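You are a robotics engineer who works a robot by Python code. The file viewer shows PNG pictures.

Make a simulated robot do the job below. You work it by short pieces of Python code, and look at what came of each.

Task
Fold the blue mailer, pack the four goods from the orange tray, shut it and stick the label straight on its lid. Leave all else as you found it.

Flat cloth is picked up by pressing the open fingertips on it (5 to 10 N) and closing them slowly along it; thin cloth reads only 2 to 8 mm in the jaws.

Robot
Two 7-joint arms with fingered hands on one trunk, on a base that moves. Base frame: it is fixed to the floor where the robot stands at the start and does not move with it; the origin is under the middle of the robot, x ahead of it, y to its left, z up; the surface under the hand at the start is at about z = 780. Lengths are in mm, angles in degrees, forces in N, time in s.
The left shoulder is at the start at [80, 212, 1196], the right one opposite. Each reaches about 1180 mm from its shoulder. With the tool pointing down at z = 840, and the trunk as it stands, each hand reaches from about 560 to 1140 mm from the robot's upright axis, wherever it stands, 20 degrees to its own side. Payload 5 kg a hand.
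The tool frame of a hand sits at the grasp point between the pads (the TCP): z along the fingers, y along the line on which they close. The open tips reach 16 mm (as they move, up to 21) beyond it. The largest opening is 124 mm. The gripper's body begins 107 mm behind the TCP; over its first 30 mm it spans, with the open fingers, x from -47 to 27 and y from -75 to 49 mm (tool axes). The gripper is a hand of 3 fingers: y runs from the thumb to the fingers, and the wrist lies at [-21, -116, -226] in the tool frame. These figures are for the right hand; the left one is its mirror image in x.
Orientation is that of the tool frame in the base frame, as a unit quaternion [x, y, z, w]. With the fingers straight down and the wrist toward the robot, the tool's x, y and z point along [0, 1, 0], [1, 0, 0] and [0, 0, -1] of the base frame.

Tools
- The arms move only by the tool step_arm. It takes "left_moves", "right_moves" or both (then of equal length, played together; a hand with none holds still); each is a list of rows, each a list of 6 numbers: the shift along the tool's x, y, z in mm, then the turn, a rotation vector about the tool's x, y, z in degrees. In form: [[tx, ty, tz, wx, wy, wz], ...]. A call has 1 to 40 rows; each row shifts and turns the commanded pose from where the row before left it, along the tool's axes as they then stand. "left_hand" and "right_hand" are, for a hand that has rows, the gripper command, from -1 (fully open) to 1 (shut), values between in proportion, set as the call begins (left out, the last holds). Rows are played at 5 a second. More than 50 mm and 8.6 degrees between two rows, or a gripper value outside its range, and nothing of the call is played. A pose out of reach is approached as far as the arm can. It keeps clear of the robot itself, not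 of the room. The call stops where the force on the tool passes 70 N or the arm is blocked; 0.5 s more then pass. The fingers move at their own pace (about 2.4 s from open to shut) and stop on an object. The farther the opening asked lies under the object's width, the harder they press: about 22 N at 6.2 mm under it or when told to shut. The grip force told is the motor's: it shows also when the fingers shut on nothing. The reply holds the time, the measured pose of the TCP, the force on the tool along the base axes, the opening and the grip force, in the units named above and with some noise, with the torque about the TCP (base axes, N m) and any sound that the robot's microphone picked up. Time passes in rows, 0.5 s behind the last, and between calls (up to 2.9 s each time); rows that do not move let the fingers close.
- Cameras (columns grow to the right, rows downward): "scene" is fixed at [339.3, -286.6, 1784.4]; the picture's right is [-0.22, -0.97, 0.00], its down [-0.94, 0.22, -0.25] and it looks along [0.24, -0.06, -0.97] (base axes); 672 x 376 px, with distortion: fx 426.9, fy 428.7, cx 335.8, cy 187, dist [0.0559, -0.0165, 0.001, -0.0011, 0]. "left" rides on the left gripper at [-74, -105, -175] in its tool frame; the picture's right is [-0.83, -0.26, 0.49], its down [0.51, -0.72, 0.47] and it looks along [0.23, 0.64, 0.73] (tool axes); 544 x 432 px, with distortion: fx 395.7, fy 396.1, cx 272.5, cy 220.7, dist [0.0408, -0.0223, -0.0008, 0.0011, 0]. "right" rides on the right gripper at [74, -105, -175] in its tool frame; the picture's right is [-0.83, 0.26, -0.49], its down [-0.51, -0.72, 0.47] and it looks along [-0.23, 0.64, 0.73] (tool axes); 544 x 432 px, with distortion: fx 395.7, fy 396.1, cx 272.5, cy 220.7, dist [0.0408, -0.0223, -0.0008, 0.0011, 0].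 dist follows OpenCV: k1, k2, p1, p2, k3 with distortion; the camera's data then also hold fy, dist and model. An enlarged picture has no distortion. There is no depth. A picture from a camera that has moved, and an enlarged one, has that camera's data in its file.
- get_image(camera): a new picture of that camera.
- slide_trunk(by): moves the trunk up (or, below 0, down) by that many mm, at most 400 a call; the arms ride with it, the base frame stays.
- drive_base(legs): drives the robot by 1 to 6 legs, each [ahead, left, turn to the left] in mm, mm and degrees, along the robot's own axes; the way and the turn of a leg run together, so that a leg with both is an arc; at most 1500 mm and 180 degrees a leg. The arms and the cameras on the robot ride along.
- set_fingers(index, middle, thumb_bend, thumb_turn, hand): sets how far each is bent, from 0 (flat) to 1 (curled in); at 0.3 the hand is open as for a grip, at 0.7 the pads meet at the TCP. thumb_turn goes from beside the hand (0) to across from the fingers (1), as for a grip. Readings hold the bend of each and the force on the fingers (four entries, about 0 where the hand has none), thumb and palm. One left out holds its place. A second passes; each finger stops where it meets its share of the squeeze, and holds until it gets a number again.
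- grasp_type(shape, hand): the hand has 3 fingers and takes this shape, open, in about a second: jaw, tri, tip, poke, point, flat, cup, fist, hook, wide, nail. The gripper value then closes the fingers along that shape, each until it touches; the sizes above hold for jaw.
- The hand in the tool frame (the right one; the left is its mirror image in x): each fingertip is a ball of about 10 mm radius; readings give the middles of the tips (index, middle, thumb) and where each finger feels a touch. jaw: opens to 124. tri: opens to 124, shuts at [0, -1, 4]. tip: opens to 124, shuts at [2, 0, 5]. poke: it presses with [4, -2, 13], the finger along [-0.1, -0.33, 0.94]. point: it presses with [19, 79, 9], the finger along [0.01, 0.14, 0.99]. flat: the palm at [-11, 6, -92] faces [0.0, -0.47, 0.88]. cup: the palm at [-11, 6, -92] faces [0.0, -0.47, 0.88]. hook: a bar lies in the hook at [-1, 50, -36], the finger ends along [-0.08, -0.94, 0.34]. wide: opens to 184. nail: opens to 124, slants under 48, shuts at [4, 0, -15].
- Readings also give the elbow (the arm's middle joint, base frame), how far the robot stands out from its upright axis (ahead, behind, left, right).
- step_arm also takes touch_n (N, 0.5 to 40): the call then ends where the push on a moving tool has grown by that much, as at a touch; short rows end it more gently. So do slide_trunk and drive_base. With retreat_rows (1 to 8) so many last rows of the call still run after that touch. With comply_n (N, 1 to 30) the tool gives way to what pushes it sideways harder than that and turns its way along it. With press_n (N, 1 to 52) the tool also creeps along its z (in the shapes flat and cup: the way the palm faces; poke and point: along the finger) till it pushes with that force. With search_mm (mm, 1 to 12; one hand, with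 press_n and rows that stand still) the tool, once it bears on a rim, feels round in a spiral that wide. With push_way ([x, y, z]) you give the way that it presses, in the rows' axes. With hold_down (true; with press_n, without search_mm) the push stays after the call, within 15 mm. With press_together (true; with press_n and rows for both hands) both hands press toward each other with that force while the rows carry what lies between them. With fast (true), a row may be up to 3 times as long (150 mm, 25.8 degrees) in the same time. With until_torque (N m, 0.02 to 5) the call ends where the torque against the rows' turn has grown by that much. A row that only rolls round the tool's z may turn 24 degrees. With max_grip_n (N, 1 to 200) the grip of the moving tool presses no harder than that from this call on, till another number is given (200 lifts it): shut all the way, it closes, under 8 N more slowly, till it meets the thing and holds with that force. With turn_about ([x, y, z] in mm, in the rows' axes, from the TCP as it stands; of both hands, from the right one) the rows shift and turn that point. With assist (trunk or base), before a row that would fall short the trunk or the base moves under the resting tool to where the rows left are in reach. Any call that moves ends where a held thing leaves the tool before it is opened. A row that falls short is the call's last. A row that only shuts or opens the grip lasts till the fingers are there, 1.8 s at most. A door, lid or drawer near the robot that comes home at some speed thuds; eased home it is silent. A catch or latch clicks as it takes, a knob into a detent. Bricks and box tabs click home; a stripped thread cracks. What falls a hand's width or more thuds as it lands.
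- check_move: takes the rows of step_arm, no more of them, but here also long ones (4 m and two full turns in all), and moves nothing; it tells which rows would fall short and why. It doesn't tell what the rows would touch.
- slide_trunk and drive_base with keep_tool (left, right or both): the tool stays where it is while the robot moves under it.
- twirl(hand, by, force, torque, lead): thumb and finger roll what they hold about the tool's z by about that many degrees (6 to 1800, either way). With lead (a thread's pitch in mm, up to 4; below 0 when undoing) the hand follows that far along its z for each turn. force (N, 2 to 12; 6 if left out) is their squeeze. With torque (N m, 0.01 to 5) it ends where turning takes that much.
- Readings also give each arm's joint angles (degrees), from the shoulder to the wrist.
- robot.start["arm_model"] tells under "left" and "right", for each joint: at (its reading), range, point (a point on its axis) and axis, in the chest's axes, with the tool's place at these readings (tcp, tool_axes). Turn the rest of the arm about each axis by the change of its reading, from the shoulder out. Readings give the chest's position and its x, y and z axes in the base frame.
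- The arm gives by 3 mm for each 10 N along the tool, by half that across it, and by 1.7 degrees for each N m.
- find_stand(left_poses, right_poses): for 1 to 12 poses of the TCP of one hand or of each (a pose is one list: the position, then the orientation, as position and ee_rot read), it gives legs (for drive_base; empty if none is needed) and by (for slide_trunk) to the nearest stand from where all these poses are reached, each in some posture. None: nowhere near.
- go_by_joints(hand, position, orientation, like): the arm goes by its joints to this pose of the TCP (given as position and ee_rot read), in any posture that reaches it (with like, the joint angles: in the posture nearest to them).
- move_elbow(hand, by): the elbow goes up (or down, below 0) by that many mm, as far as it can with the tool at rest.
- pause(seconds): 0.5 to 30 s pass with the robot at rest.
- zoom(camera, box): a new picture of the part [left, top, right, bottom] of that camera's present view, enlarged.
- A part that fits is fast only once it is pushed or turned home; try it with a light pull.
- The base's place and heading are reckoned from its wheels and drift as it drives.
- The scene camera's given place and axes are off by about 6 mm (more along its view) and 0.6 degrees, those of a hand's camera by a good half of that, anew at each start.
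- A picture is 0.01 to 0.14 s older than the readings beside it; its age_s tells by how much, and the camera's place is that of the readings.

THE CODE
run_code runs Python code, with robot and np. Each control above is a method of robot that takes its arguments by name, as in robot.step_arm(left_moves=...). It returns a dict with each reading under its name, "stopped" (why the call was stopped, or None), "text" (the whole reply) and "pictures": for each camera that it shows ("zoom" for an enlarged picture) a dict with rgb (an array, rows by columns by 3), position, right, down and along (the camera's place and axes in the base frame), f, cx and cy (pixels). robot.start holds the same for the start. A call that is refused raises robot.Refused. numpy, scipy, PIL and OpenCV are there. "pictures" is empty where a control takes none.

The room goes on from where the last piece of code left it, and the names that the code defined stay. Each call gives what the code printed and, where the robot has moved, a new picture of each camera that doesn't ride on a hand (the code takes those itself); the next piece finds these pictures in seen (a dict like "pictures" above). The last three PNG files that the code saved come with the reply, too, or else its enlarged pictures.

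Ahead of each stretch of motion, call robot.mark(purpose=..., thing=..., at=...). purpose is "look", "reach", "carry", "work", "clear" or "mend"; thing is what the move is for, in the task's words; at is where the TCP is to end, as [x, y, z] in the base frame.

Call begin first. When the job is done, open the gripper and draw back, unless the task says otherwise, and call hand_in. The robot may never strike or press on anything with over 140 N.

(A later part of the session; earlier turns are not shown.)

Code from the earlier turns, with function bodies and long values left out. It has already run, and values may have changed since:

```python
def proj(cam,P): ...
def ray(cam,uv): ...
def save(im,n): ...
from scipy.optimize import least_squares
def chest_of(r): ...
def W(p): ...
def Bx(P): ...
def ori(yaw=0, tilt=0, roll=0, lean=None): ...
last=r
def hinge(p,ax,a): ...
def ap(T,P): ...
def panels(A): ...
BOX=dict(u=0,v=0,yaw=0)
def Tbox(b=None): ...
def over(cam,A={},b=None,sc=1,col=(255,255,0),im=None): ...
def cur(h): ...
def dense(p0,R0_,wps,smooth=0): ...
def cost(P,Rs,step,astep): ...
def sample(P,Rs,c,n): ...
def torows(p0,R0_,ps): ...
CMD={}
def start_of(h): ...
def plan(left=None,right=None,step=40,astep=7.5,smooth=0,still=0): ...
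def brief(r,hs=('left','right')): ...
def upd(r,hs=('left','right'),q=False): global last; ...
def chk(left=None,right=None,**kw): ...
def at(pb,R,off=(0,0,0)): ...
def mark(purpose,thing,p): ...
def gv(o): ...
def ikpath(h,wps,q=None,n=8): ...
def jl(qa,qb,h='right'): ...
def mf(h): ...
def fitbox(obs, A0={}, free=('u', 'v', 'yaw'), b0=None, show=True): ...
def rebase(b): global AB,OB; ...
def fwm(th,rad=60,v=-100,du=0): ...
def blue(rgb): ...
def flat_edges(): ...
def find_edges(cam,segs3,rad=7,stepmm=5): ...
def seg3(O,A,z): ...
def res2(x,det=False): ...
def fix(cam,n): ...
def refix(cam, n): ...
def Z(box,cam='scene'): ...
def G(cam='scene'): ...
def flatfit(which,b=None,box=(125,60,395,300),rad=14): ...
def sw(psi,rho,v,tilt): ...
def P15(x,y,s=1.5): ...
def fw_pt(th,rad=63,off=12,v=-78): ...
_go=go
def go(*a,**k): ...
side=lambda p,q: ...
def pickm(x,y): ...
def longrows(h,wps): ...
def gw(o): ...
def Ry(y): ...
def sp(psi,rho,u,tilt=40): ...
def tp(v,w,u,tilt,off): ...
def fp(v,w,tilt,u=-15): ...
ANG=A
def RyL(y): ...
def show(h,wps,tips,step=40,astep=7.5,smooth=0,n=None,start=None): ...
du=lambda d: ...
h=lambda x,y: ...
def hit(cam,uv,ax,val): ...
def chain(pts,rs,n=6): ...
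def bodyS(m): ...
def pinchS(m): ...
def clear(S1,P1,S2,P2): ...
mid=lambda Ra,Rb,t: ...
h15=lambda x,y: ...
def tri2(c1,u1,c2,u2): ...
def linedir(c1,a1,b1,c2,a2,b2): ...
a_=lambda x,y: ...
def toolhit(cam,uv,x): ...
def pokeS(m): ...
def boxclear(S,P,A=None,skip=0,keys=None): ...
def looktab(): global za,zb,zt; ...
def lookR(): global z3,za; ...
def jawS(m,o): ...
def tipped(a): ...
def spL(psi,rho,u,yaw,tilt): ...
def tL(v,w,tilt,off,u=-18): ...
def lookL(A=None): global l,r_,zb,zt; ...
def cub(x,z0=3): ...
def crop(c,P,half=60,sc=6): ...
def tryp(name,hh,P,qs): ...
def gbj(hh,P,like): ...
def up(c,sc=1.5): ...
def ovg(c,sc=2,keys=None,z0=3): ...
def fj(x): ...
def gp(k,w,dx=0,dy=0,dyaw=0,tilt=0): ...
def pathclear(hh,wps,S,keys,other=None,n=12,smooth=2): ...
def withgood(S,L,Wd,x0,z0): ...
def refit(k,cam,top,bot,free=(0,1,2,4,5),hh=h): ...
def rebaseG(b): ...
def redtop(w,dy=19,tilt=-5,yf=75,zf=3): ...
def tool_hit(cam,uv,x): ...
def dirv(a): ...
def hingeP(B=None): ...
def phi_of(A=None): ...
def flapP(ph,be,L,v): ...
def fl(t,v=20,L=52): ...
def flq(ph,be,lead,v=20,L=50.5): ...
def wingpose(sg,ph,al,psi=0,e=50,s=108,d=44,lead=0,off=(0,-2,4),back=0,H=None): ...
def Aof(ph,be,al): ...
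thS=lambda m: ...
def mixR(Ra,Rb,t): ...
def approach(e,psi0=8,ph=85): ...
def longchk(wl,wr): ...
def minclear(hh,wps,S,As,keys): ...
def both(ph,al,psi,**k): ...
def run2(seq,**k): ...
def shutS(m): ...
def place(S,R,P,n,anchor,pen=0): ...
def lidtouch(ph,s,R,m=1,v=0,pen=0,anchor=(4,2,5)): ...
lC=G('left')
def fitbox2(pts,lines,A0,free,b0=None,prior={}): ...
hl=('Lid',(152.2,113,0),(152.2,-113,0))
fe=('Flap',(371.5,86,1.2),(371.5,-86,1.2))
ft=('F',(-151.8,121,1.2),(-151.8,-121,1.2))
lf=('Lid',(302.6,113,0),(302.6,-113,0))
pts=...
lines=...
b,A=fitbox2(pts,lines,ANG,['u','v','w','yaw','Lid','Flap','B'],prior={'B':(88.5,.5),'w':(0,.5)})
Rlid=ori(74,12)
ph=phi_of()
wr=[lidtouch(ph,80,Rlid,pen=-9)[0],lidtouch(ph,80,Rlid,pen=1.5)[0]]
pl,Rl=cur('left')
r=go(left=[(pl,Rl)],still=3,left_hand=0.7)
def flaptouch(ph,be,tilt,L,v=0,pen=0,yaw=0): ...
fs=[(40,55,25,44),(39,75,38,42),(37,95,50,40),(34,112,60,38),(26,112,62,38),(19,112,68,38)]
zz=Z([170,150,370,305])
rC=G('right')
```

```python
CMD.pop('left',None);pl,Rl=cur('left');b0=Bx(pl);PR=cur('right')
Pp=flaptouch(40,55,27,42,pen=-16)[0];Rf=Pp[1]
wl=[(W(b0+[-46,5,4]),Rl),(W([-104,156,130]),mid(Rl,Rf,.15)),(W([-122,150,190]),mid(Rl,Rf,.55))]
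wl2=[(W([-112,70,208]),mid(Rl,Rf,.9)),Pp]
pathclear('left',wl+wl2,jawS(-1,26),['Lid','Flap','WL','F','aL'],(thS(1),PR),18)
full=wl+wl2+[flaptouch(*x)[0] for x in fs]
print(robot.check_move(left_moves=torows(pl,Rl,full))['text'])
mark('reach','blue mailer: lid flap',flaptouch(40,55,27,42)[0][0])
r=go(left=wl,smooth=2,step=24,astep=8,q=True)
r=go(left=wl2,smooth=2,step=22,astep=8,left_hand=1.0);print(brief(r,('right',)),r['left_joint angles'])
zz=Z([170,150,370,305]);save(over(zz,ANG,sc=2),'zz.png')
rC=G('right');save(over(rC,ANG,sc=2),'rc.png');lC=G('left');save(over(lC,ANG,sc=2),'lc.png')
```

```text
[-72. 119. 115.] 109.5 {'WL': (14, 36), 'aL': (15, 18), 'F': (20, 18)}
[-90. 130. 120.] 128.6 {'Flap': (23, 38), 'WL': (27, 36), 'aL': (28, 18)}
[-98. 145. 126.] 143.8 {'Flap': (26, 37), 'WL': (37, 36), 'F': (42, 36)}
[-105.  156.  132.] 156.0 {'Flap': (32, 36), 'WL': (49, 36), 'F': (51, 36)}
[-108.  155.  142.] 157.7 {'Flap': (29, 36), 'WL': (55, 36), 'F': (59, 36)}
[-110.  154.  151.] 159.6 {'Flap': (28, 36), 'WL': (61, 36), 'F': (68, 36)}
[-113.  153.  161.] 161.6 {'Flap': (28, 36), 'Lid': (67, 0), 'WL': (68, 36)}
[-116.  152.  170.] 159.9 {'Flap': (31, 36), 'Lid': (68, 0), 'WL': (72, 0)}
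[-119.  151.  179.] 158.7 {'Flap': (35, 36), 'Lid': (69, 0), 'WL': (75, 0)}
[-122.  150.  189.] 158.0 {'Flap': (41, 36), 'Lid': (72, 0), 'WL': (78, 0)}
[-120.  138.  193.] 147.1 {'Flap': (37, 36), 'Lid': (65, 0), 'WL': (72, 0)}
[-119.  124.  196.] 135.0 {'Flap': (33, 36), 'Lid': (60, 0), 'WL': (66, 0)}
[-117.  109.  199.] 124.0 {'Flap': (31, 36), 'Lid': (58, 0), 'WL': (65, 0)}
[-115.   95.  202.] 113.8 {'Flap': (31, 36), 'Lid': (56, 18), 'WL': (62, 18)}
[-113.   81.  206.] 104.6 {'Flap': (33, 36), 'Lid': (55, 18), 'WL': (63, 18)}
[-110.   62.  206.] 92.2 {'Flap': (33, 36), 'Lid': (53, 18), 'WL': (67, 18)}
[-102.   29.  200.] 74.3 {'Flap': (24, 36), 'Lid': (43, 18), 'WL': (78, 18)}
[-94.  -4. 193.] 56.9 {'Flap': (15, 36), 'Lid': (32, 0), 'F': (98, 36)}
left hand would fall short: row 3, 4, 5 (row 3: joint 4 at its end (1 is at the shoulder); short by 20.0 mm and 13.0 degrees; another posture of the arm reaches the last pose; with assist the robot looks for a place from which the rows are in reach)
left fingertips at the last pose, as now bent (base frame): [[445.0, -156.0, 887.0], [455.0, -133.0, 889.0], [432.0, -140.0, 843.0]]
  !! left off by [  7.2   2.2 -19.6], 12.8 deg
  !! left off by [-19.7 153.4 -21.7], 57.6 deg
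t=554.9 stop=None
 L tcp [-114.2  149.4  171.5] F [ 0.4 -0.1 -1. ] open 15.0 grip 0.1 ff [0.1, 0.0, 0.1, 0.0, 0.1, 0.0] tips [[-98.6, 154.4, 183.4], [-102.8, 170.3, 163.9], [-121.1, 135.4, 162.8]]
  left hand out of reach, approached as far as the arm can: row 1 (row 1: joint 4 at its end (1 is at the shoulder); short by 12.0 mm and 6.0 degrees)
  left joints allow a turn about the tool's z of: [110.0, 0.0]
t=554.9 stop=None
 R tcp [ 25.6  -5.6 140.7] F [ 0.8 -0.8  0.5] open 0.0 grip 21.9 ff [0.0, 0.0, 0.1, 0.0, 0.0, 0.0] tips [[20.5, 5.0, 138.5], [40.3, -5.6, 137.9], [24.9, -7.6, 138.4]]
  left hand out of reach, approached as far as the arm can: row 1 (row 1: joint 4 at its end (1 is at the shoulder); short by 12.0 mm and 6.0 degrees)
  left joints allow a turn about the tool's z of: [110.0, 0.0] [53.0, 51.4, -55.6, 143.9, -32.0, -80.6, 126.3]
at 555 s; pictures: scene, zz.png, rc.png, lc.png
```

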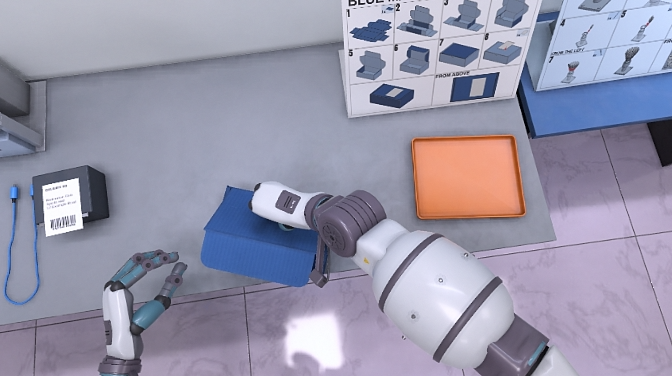

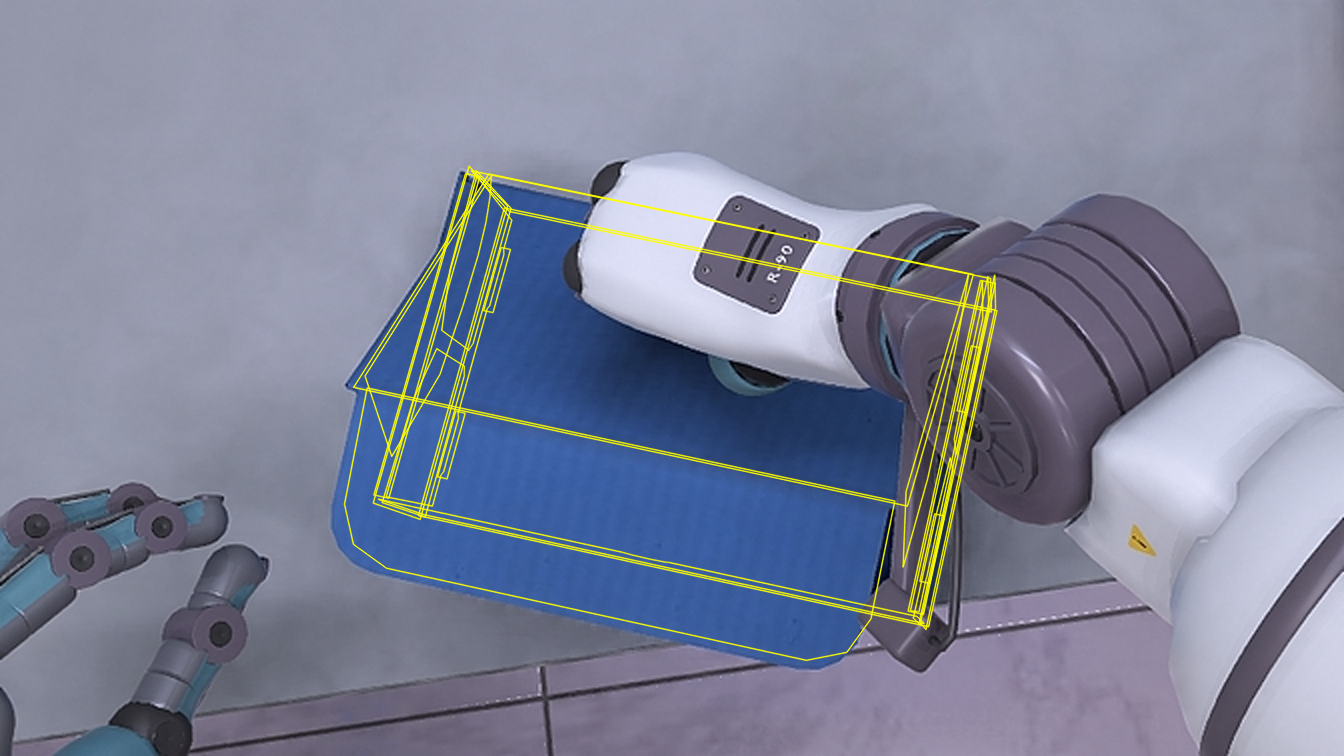

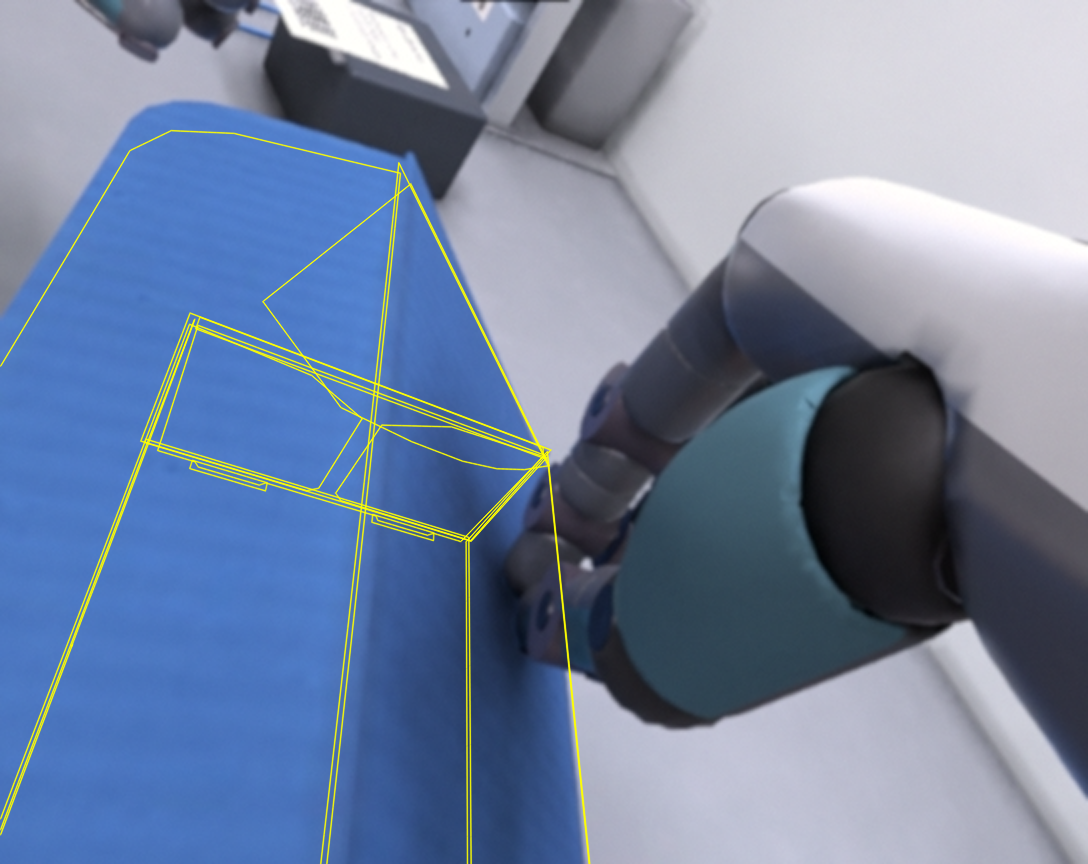

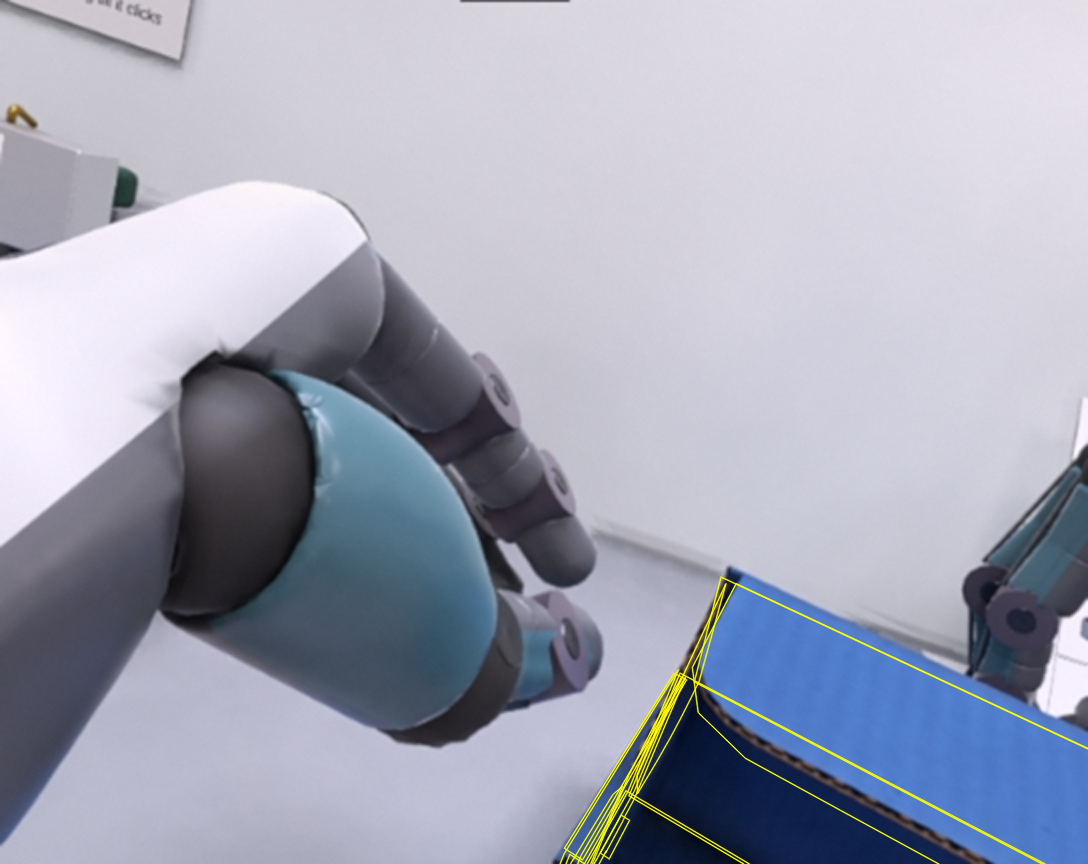

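```python
import inspect
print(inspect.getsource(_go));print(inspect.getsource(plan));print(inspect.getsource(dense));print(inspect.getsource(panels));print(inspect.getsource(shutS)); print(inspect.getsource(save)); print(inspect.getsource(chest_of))
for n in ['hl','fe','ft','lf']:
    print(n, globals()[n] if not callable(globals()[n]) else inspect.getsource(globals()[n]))
print(BOX,ANG,CMD.keys())
print(last['text'])
cS=Z([170,150,370,305]);cL=G('left');cR=G('right')
A=Aof(41,55.4,ANG['WL'])
save(over(cS,A),'s.png') if False else None
```

```text
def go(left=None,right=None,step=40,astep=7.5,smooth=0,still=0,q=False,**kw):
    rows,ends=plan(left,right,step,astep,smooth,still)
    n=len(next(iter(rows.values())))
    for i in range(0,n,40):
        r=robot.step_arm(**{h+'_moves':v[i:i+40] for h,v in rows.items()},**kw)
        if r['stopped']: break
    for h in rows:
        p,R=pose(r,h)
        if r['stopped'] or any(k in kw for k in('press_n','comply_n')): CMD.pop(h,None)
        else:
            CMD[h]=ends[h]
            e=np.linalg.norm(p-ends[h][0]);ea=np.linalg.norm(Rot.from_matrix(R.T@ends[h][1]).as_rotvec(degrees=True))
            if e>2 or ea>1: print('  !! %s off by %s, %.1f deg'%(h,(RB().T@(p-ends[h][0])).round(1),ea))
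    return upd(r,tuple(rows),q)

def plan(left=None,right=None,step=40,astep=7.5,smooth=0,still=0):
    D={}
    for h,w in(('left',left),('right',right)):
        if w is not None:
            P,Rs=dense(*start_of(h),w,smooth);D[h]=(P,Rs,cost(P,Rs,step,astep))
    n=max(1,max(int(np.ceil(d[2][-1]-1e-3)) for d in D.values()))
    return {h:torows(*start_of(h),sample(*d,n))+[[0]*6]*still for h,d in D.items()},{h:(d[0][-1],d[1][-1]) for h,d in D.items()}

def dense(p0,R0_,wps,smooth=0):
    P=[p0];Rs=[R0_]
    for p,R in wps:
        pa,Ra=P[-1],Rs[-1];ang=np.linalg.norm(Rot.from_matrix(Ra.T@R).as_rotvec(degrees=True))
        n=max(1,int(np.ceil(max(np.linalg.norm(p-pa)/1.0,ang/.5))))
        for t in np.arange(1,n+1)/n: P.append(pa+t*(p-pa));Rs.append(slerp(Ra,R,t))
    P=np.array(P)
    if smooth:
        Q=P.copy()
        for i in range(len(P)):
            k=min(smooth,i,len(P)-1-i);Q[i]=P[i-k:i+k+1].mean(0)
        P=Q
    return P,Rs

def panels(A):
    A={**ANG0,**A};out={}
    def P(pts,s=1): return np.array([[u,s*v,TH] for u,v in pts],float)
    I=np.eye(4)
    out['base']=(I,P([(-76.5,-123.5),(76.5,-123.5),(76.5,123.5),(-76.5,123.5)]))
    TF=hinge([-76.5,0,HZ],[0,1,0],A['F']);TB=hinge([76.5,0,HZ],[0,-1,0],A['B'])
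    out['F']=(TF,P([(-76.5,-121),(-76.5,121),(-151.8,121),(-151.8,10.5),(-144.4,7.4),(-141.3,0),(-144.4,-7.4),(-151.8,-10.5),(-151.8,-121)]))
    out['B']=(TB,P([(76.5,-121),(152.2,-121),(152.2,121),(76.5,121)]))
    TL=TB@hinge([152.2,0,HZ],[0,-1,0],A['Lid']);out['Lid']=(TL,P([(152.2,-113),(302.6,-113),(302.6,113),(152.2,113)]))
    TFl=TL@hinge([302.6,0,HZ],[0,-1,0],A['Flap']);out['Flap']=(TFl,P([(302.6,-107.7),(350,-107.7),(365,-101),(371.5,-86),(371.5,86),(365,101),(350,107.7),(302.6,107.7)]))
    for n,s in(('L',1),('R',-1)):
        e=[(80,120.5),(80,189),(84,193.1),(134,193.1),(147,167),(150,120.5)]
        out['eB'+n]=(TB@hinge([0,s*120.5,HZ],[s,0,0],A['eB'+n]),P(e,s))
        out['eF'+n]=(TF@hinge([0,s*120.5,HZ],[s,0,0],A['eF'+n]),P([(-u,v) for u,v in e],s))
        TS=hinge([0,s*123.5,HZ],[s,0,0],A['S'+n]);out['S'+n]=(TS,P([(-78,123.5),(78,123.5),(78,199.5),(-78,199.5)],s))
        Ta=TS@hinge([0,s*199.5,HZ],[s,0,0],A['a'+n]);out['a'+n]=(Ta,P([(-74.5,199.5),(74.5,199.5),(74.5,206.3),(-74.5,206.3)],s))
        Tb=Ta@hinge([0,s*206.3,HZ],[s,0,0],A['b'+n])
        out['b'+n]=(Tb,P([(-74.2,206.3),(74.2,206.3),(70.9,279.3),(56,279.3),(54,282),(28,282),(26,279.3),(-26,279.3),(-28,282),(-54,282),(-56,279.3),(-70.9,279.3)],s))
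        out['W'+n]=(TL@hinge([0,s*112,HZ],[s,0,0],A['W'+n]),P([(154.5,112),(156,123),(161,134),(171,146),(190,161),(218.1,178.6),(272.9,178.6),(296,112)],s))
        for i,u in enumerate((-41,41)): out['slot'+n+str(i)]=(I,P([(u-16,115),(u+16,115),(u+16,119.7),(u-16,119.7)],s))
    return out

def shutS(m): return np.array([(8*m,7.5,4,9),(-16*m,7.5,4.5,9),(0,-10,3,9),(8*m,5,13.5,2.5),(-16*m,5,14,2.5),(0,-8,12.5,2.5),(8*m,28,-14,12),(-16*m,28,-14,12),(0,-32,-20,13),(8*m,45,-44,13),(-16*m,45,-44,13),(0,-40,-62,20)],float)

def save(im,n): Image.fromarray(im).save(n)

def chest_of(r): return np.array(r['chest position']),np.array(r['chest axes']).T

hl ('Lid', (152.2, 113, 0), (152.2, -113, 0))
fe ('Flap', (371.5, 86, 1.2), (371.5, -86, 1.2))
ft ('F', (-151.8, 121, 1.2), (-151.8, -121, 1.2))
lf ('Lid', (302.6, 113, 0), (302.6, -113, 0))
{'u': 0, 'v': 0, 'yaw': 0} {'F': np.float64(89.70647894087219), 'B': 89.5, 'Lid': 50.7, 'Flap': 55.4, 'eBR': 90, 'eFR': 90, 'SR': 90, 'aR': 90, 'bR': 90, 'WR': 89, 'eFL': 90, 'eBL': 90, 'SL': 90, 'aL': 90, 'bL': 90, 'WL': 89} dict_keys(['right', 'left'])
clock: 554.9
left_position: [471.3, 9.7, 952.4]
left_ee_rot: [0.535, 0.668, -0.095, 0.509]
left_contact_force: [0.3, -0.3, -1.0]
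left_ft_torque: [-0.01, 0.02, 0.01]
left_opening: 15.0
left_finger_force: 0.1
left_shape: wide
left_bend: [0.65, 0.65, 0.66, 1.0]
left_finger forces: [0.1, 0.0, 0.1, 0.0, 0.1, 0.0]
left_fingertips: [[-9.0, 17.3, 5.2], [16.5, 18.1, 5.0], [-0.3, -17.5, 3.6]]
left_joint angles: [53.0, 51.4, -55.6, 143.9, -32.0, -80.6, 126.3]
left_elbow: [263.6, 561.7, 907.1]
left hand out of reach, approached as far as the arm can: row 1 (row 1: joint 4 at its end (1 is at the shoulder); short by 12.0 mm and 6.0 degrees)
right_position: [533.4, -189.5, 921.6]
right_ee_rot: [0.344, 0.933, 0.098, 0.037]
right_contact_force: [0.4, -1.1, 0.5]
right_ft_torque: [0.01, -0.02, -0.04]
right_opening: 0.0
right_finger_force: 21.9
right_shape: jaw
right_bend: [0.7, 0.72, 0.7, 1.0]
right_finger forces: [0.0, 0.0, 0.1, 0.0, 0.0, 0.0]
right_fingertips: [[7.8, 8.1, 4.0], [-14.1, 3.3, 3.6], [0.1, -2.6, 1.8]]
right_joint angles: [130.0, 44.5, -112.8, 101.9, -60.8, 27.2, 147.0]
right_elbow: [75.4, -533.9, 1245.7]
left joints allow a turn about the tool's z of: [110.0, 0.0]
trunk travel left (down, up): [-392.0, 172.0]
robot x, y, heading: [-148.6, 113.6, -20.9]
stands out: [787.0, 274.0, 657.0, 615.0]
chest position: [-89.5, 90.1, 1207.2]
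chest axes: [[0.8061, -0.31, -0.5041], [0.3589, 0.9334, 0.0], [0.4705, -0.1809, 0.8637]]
at 555 s; pictures: 945_zoom.png
```

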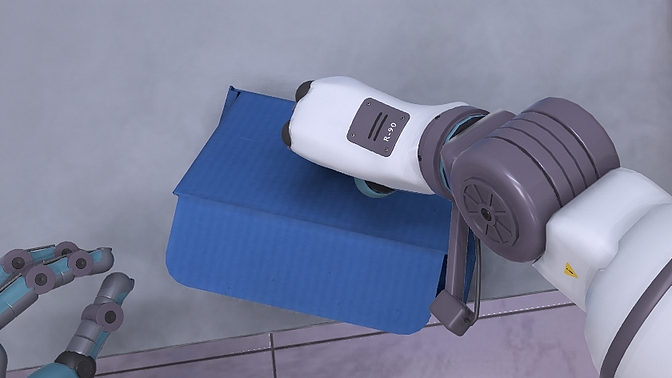

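```python
A=Aof(41,55.4,89)
save(over(cS,A,sc=2),'s.png');save(over(cL,A,sc=2),'l.png');save(over(cR,A,sc=2),'r.png')
```

```text
at 555 s; pictures: s.png, l.png, r.png
```

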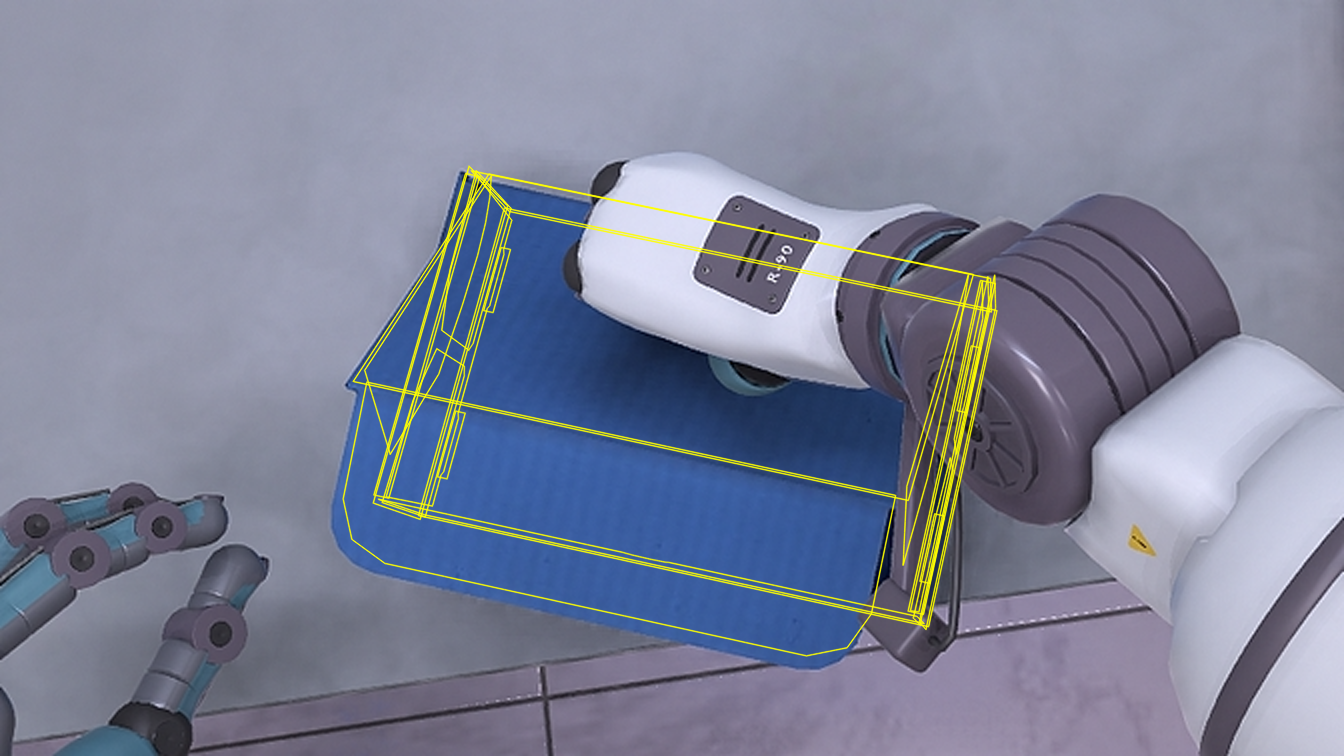

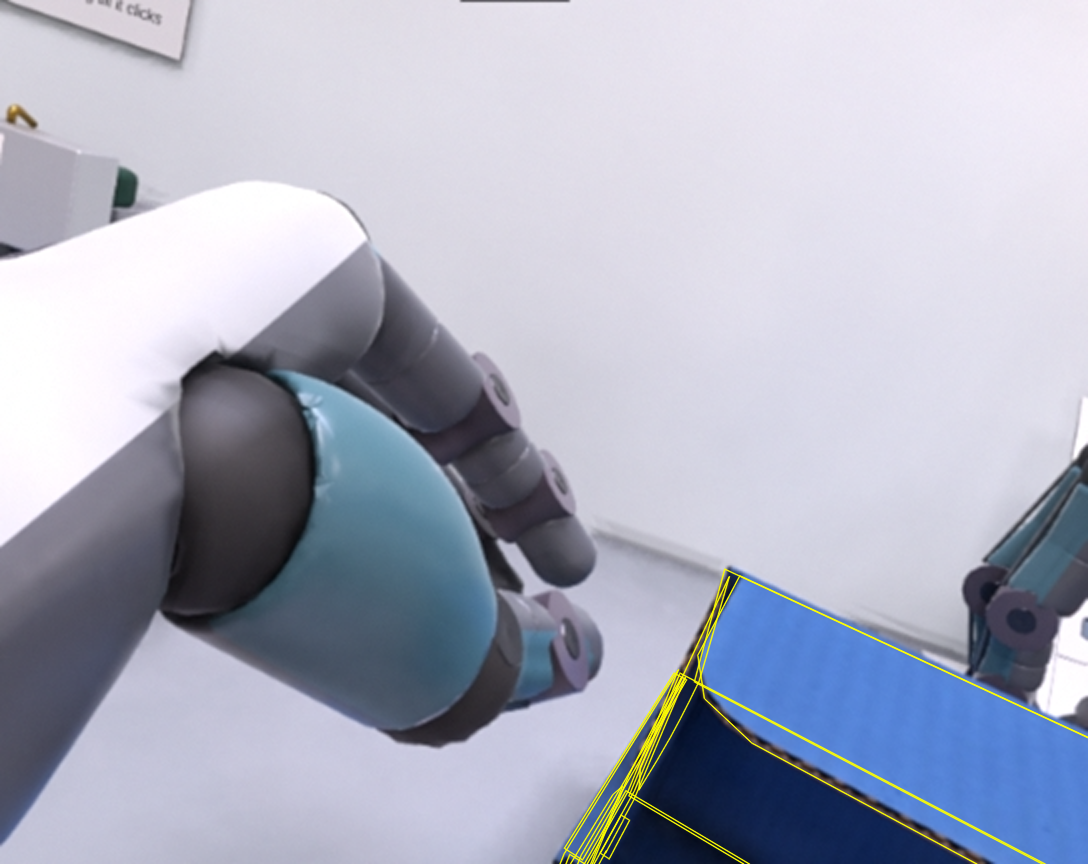

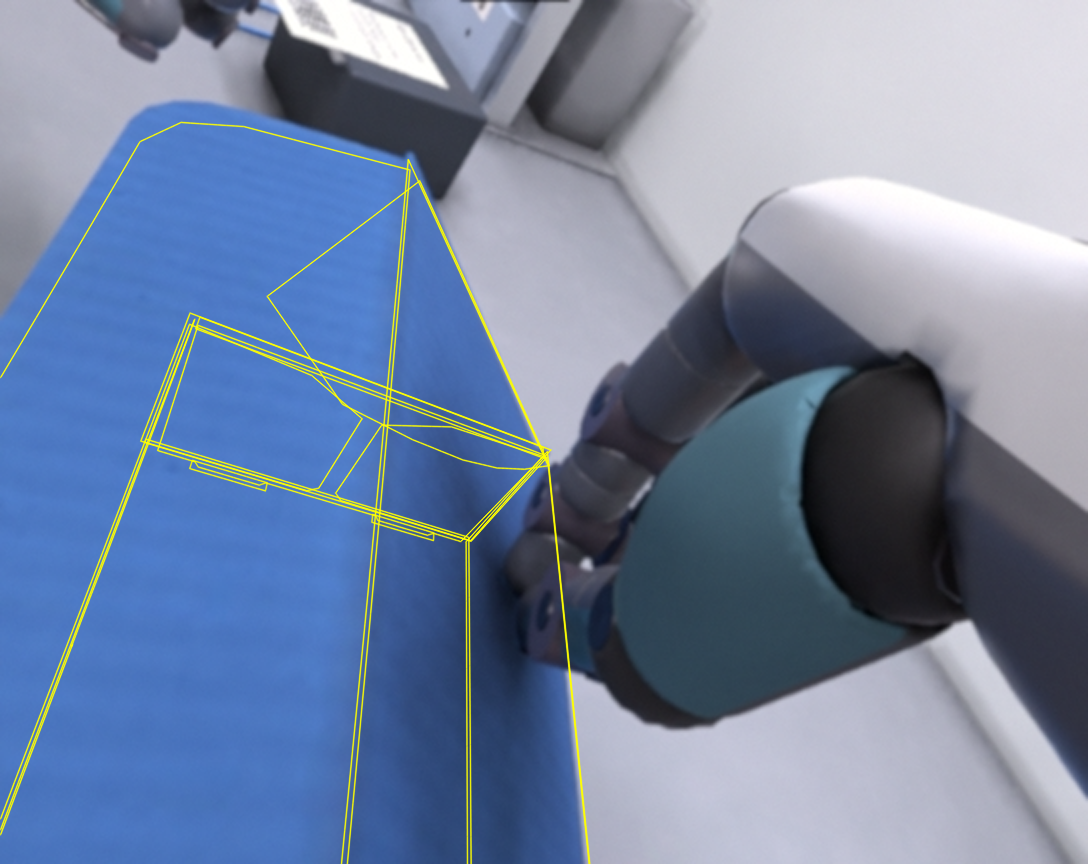

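```python
pts=[(cS,h(346,386),'Lid',(302.6,113,0)),(cL,h(724,568),'Lid',(302.6,113,0)),(cR,h(410,153),'Lid',(302.6,113,0)),(cS,h(461,172),'SL',(78,199.5,0))]
fl=('Flap',(302.6,107.7,0),(350,107.7,0));fr=('Flap',(302.6,-107.7,0),(350,-107.7,0))
lines=[(cS,h(500,181),*hl),(cS,h(585,200),*hl),(cS,h(450,590),*fe),(cS,h(650,637),*fe),(cS,h(780,665),*fe),(cS,h(341,460),*fl),(cS,h(883,530),*fr),
(cL,h(900,648),*lf),(cL,h(1080,733),*lf),(cL,h(800,768),*fe),(cL,h(960,850),*fe),(cR,h(60,222),*fe),(cR,h(10,302),*fe),(cR,h(300,122),*fl)]
b,A=fitbox2(pts,lines,Aof(41,55.4,89),['u','v','yaw','Lid','Flap'])
save(over(cS,A,b,sc=2),'s.png');save(over(cL,A,b,sc=2),'l.png');save(over(cR,A,b,sc=2),'r.png')
```

```text
{'u': -4.2, 'v': 0.7, 'yaw': -0.6, 'Lid': 49.5, 'Flap': 53.5} phi 41.0 res [ 0.5 -0.6 -0.6 -1.3 -1.5 -0.8  0.6 -0.4  0.5  0.6  0.3  0.4 -0.1  0.6  0.3  0.1  0.4  0.7 -0.3 -0.1 -0.5  1. ]
at 555 s; pictures: s.png, l.png, r.png
```

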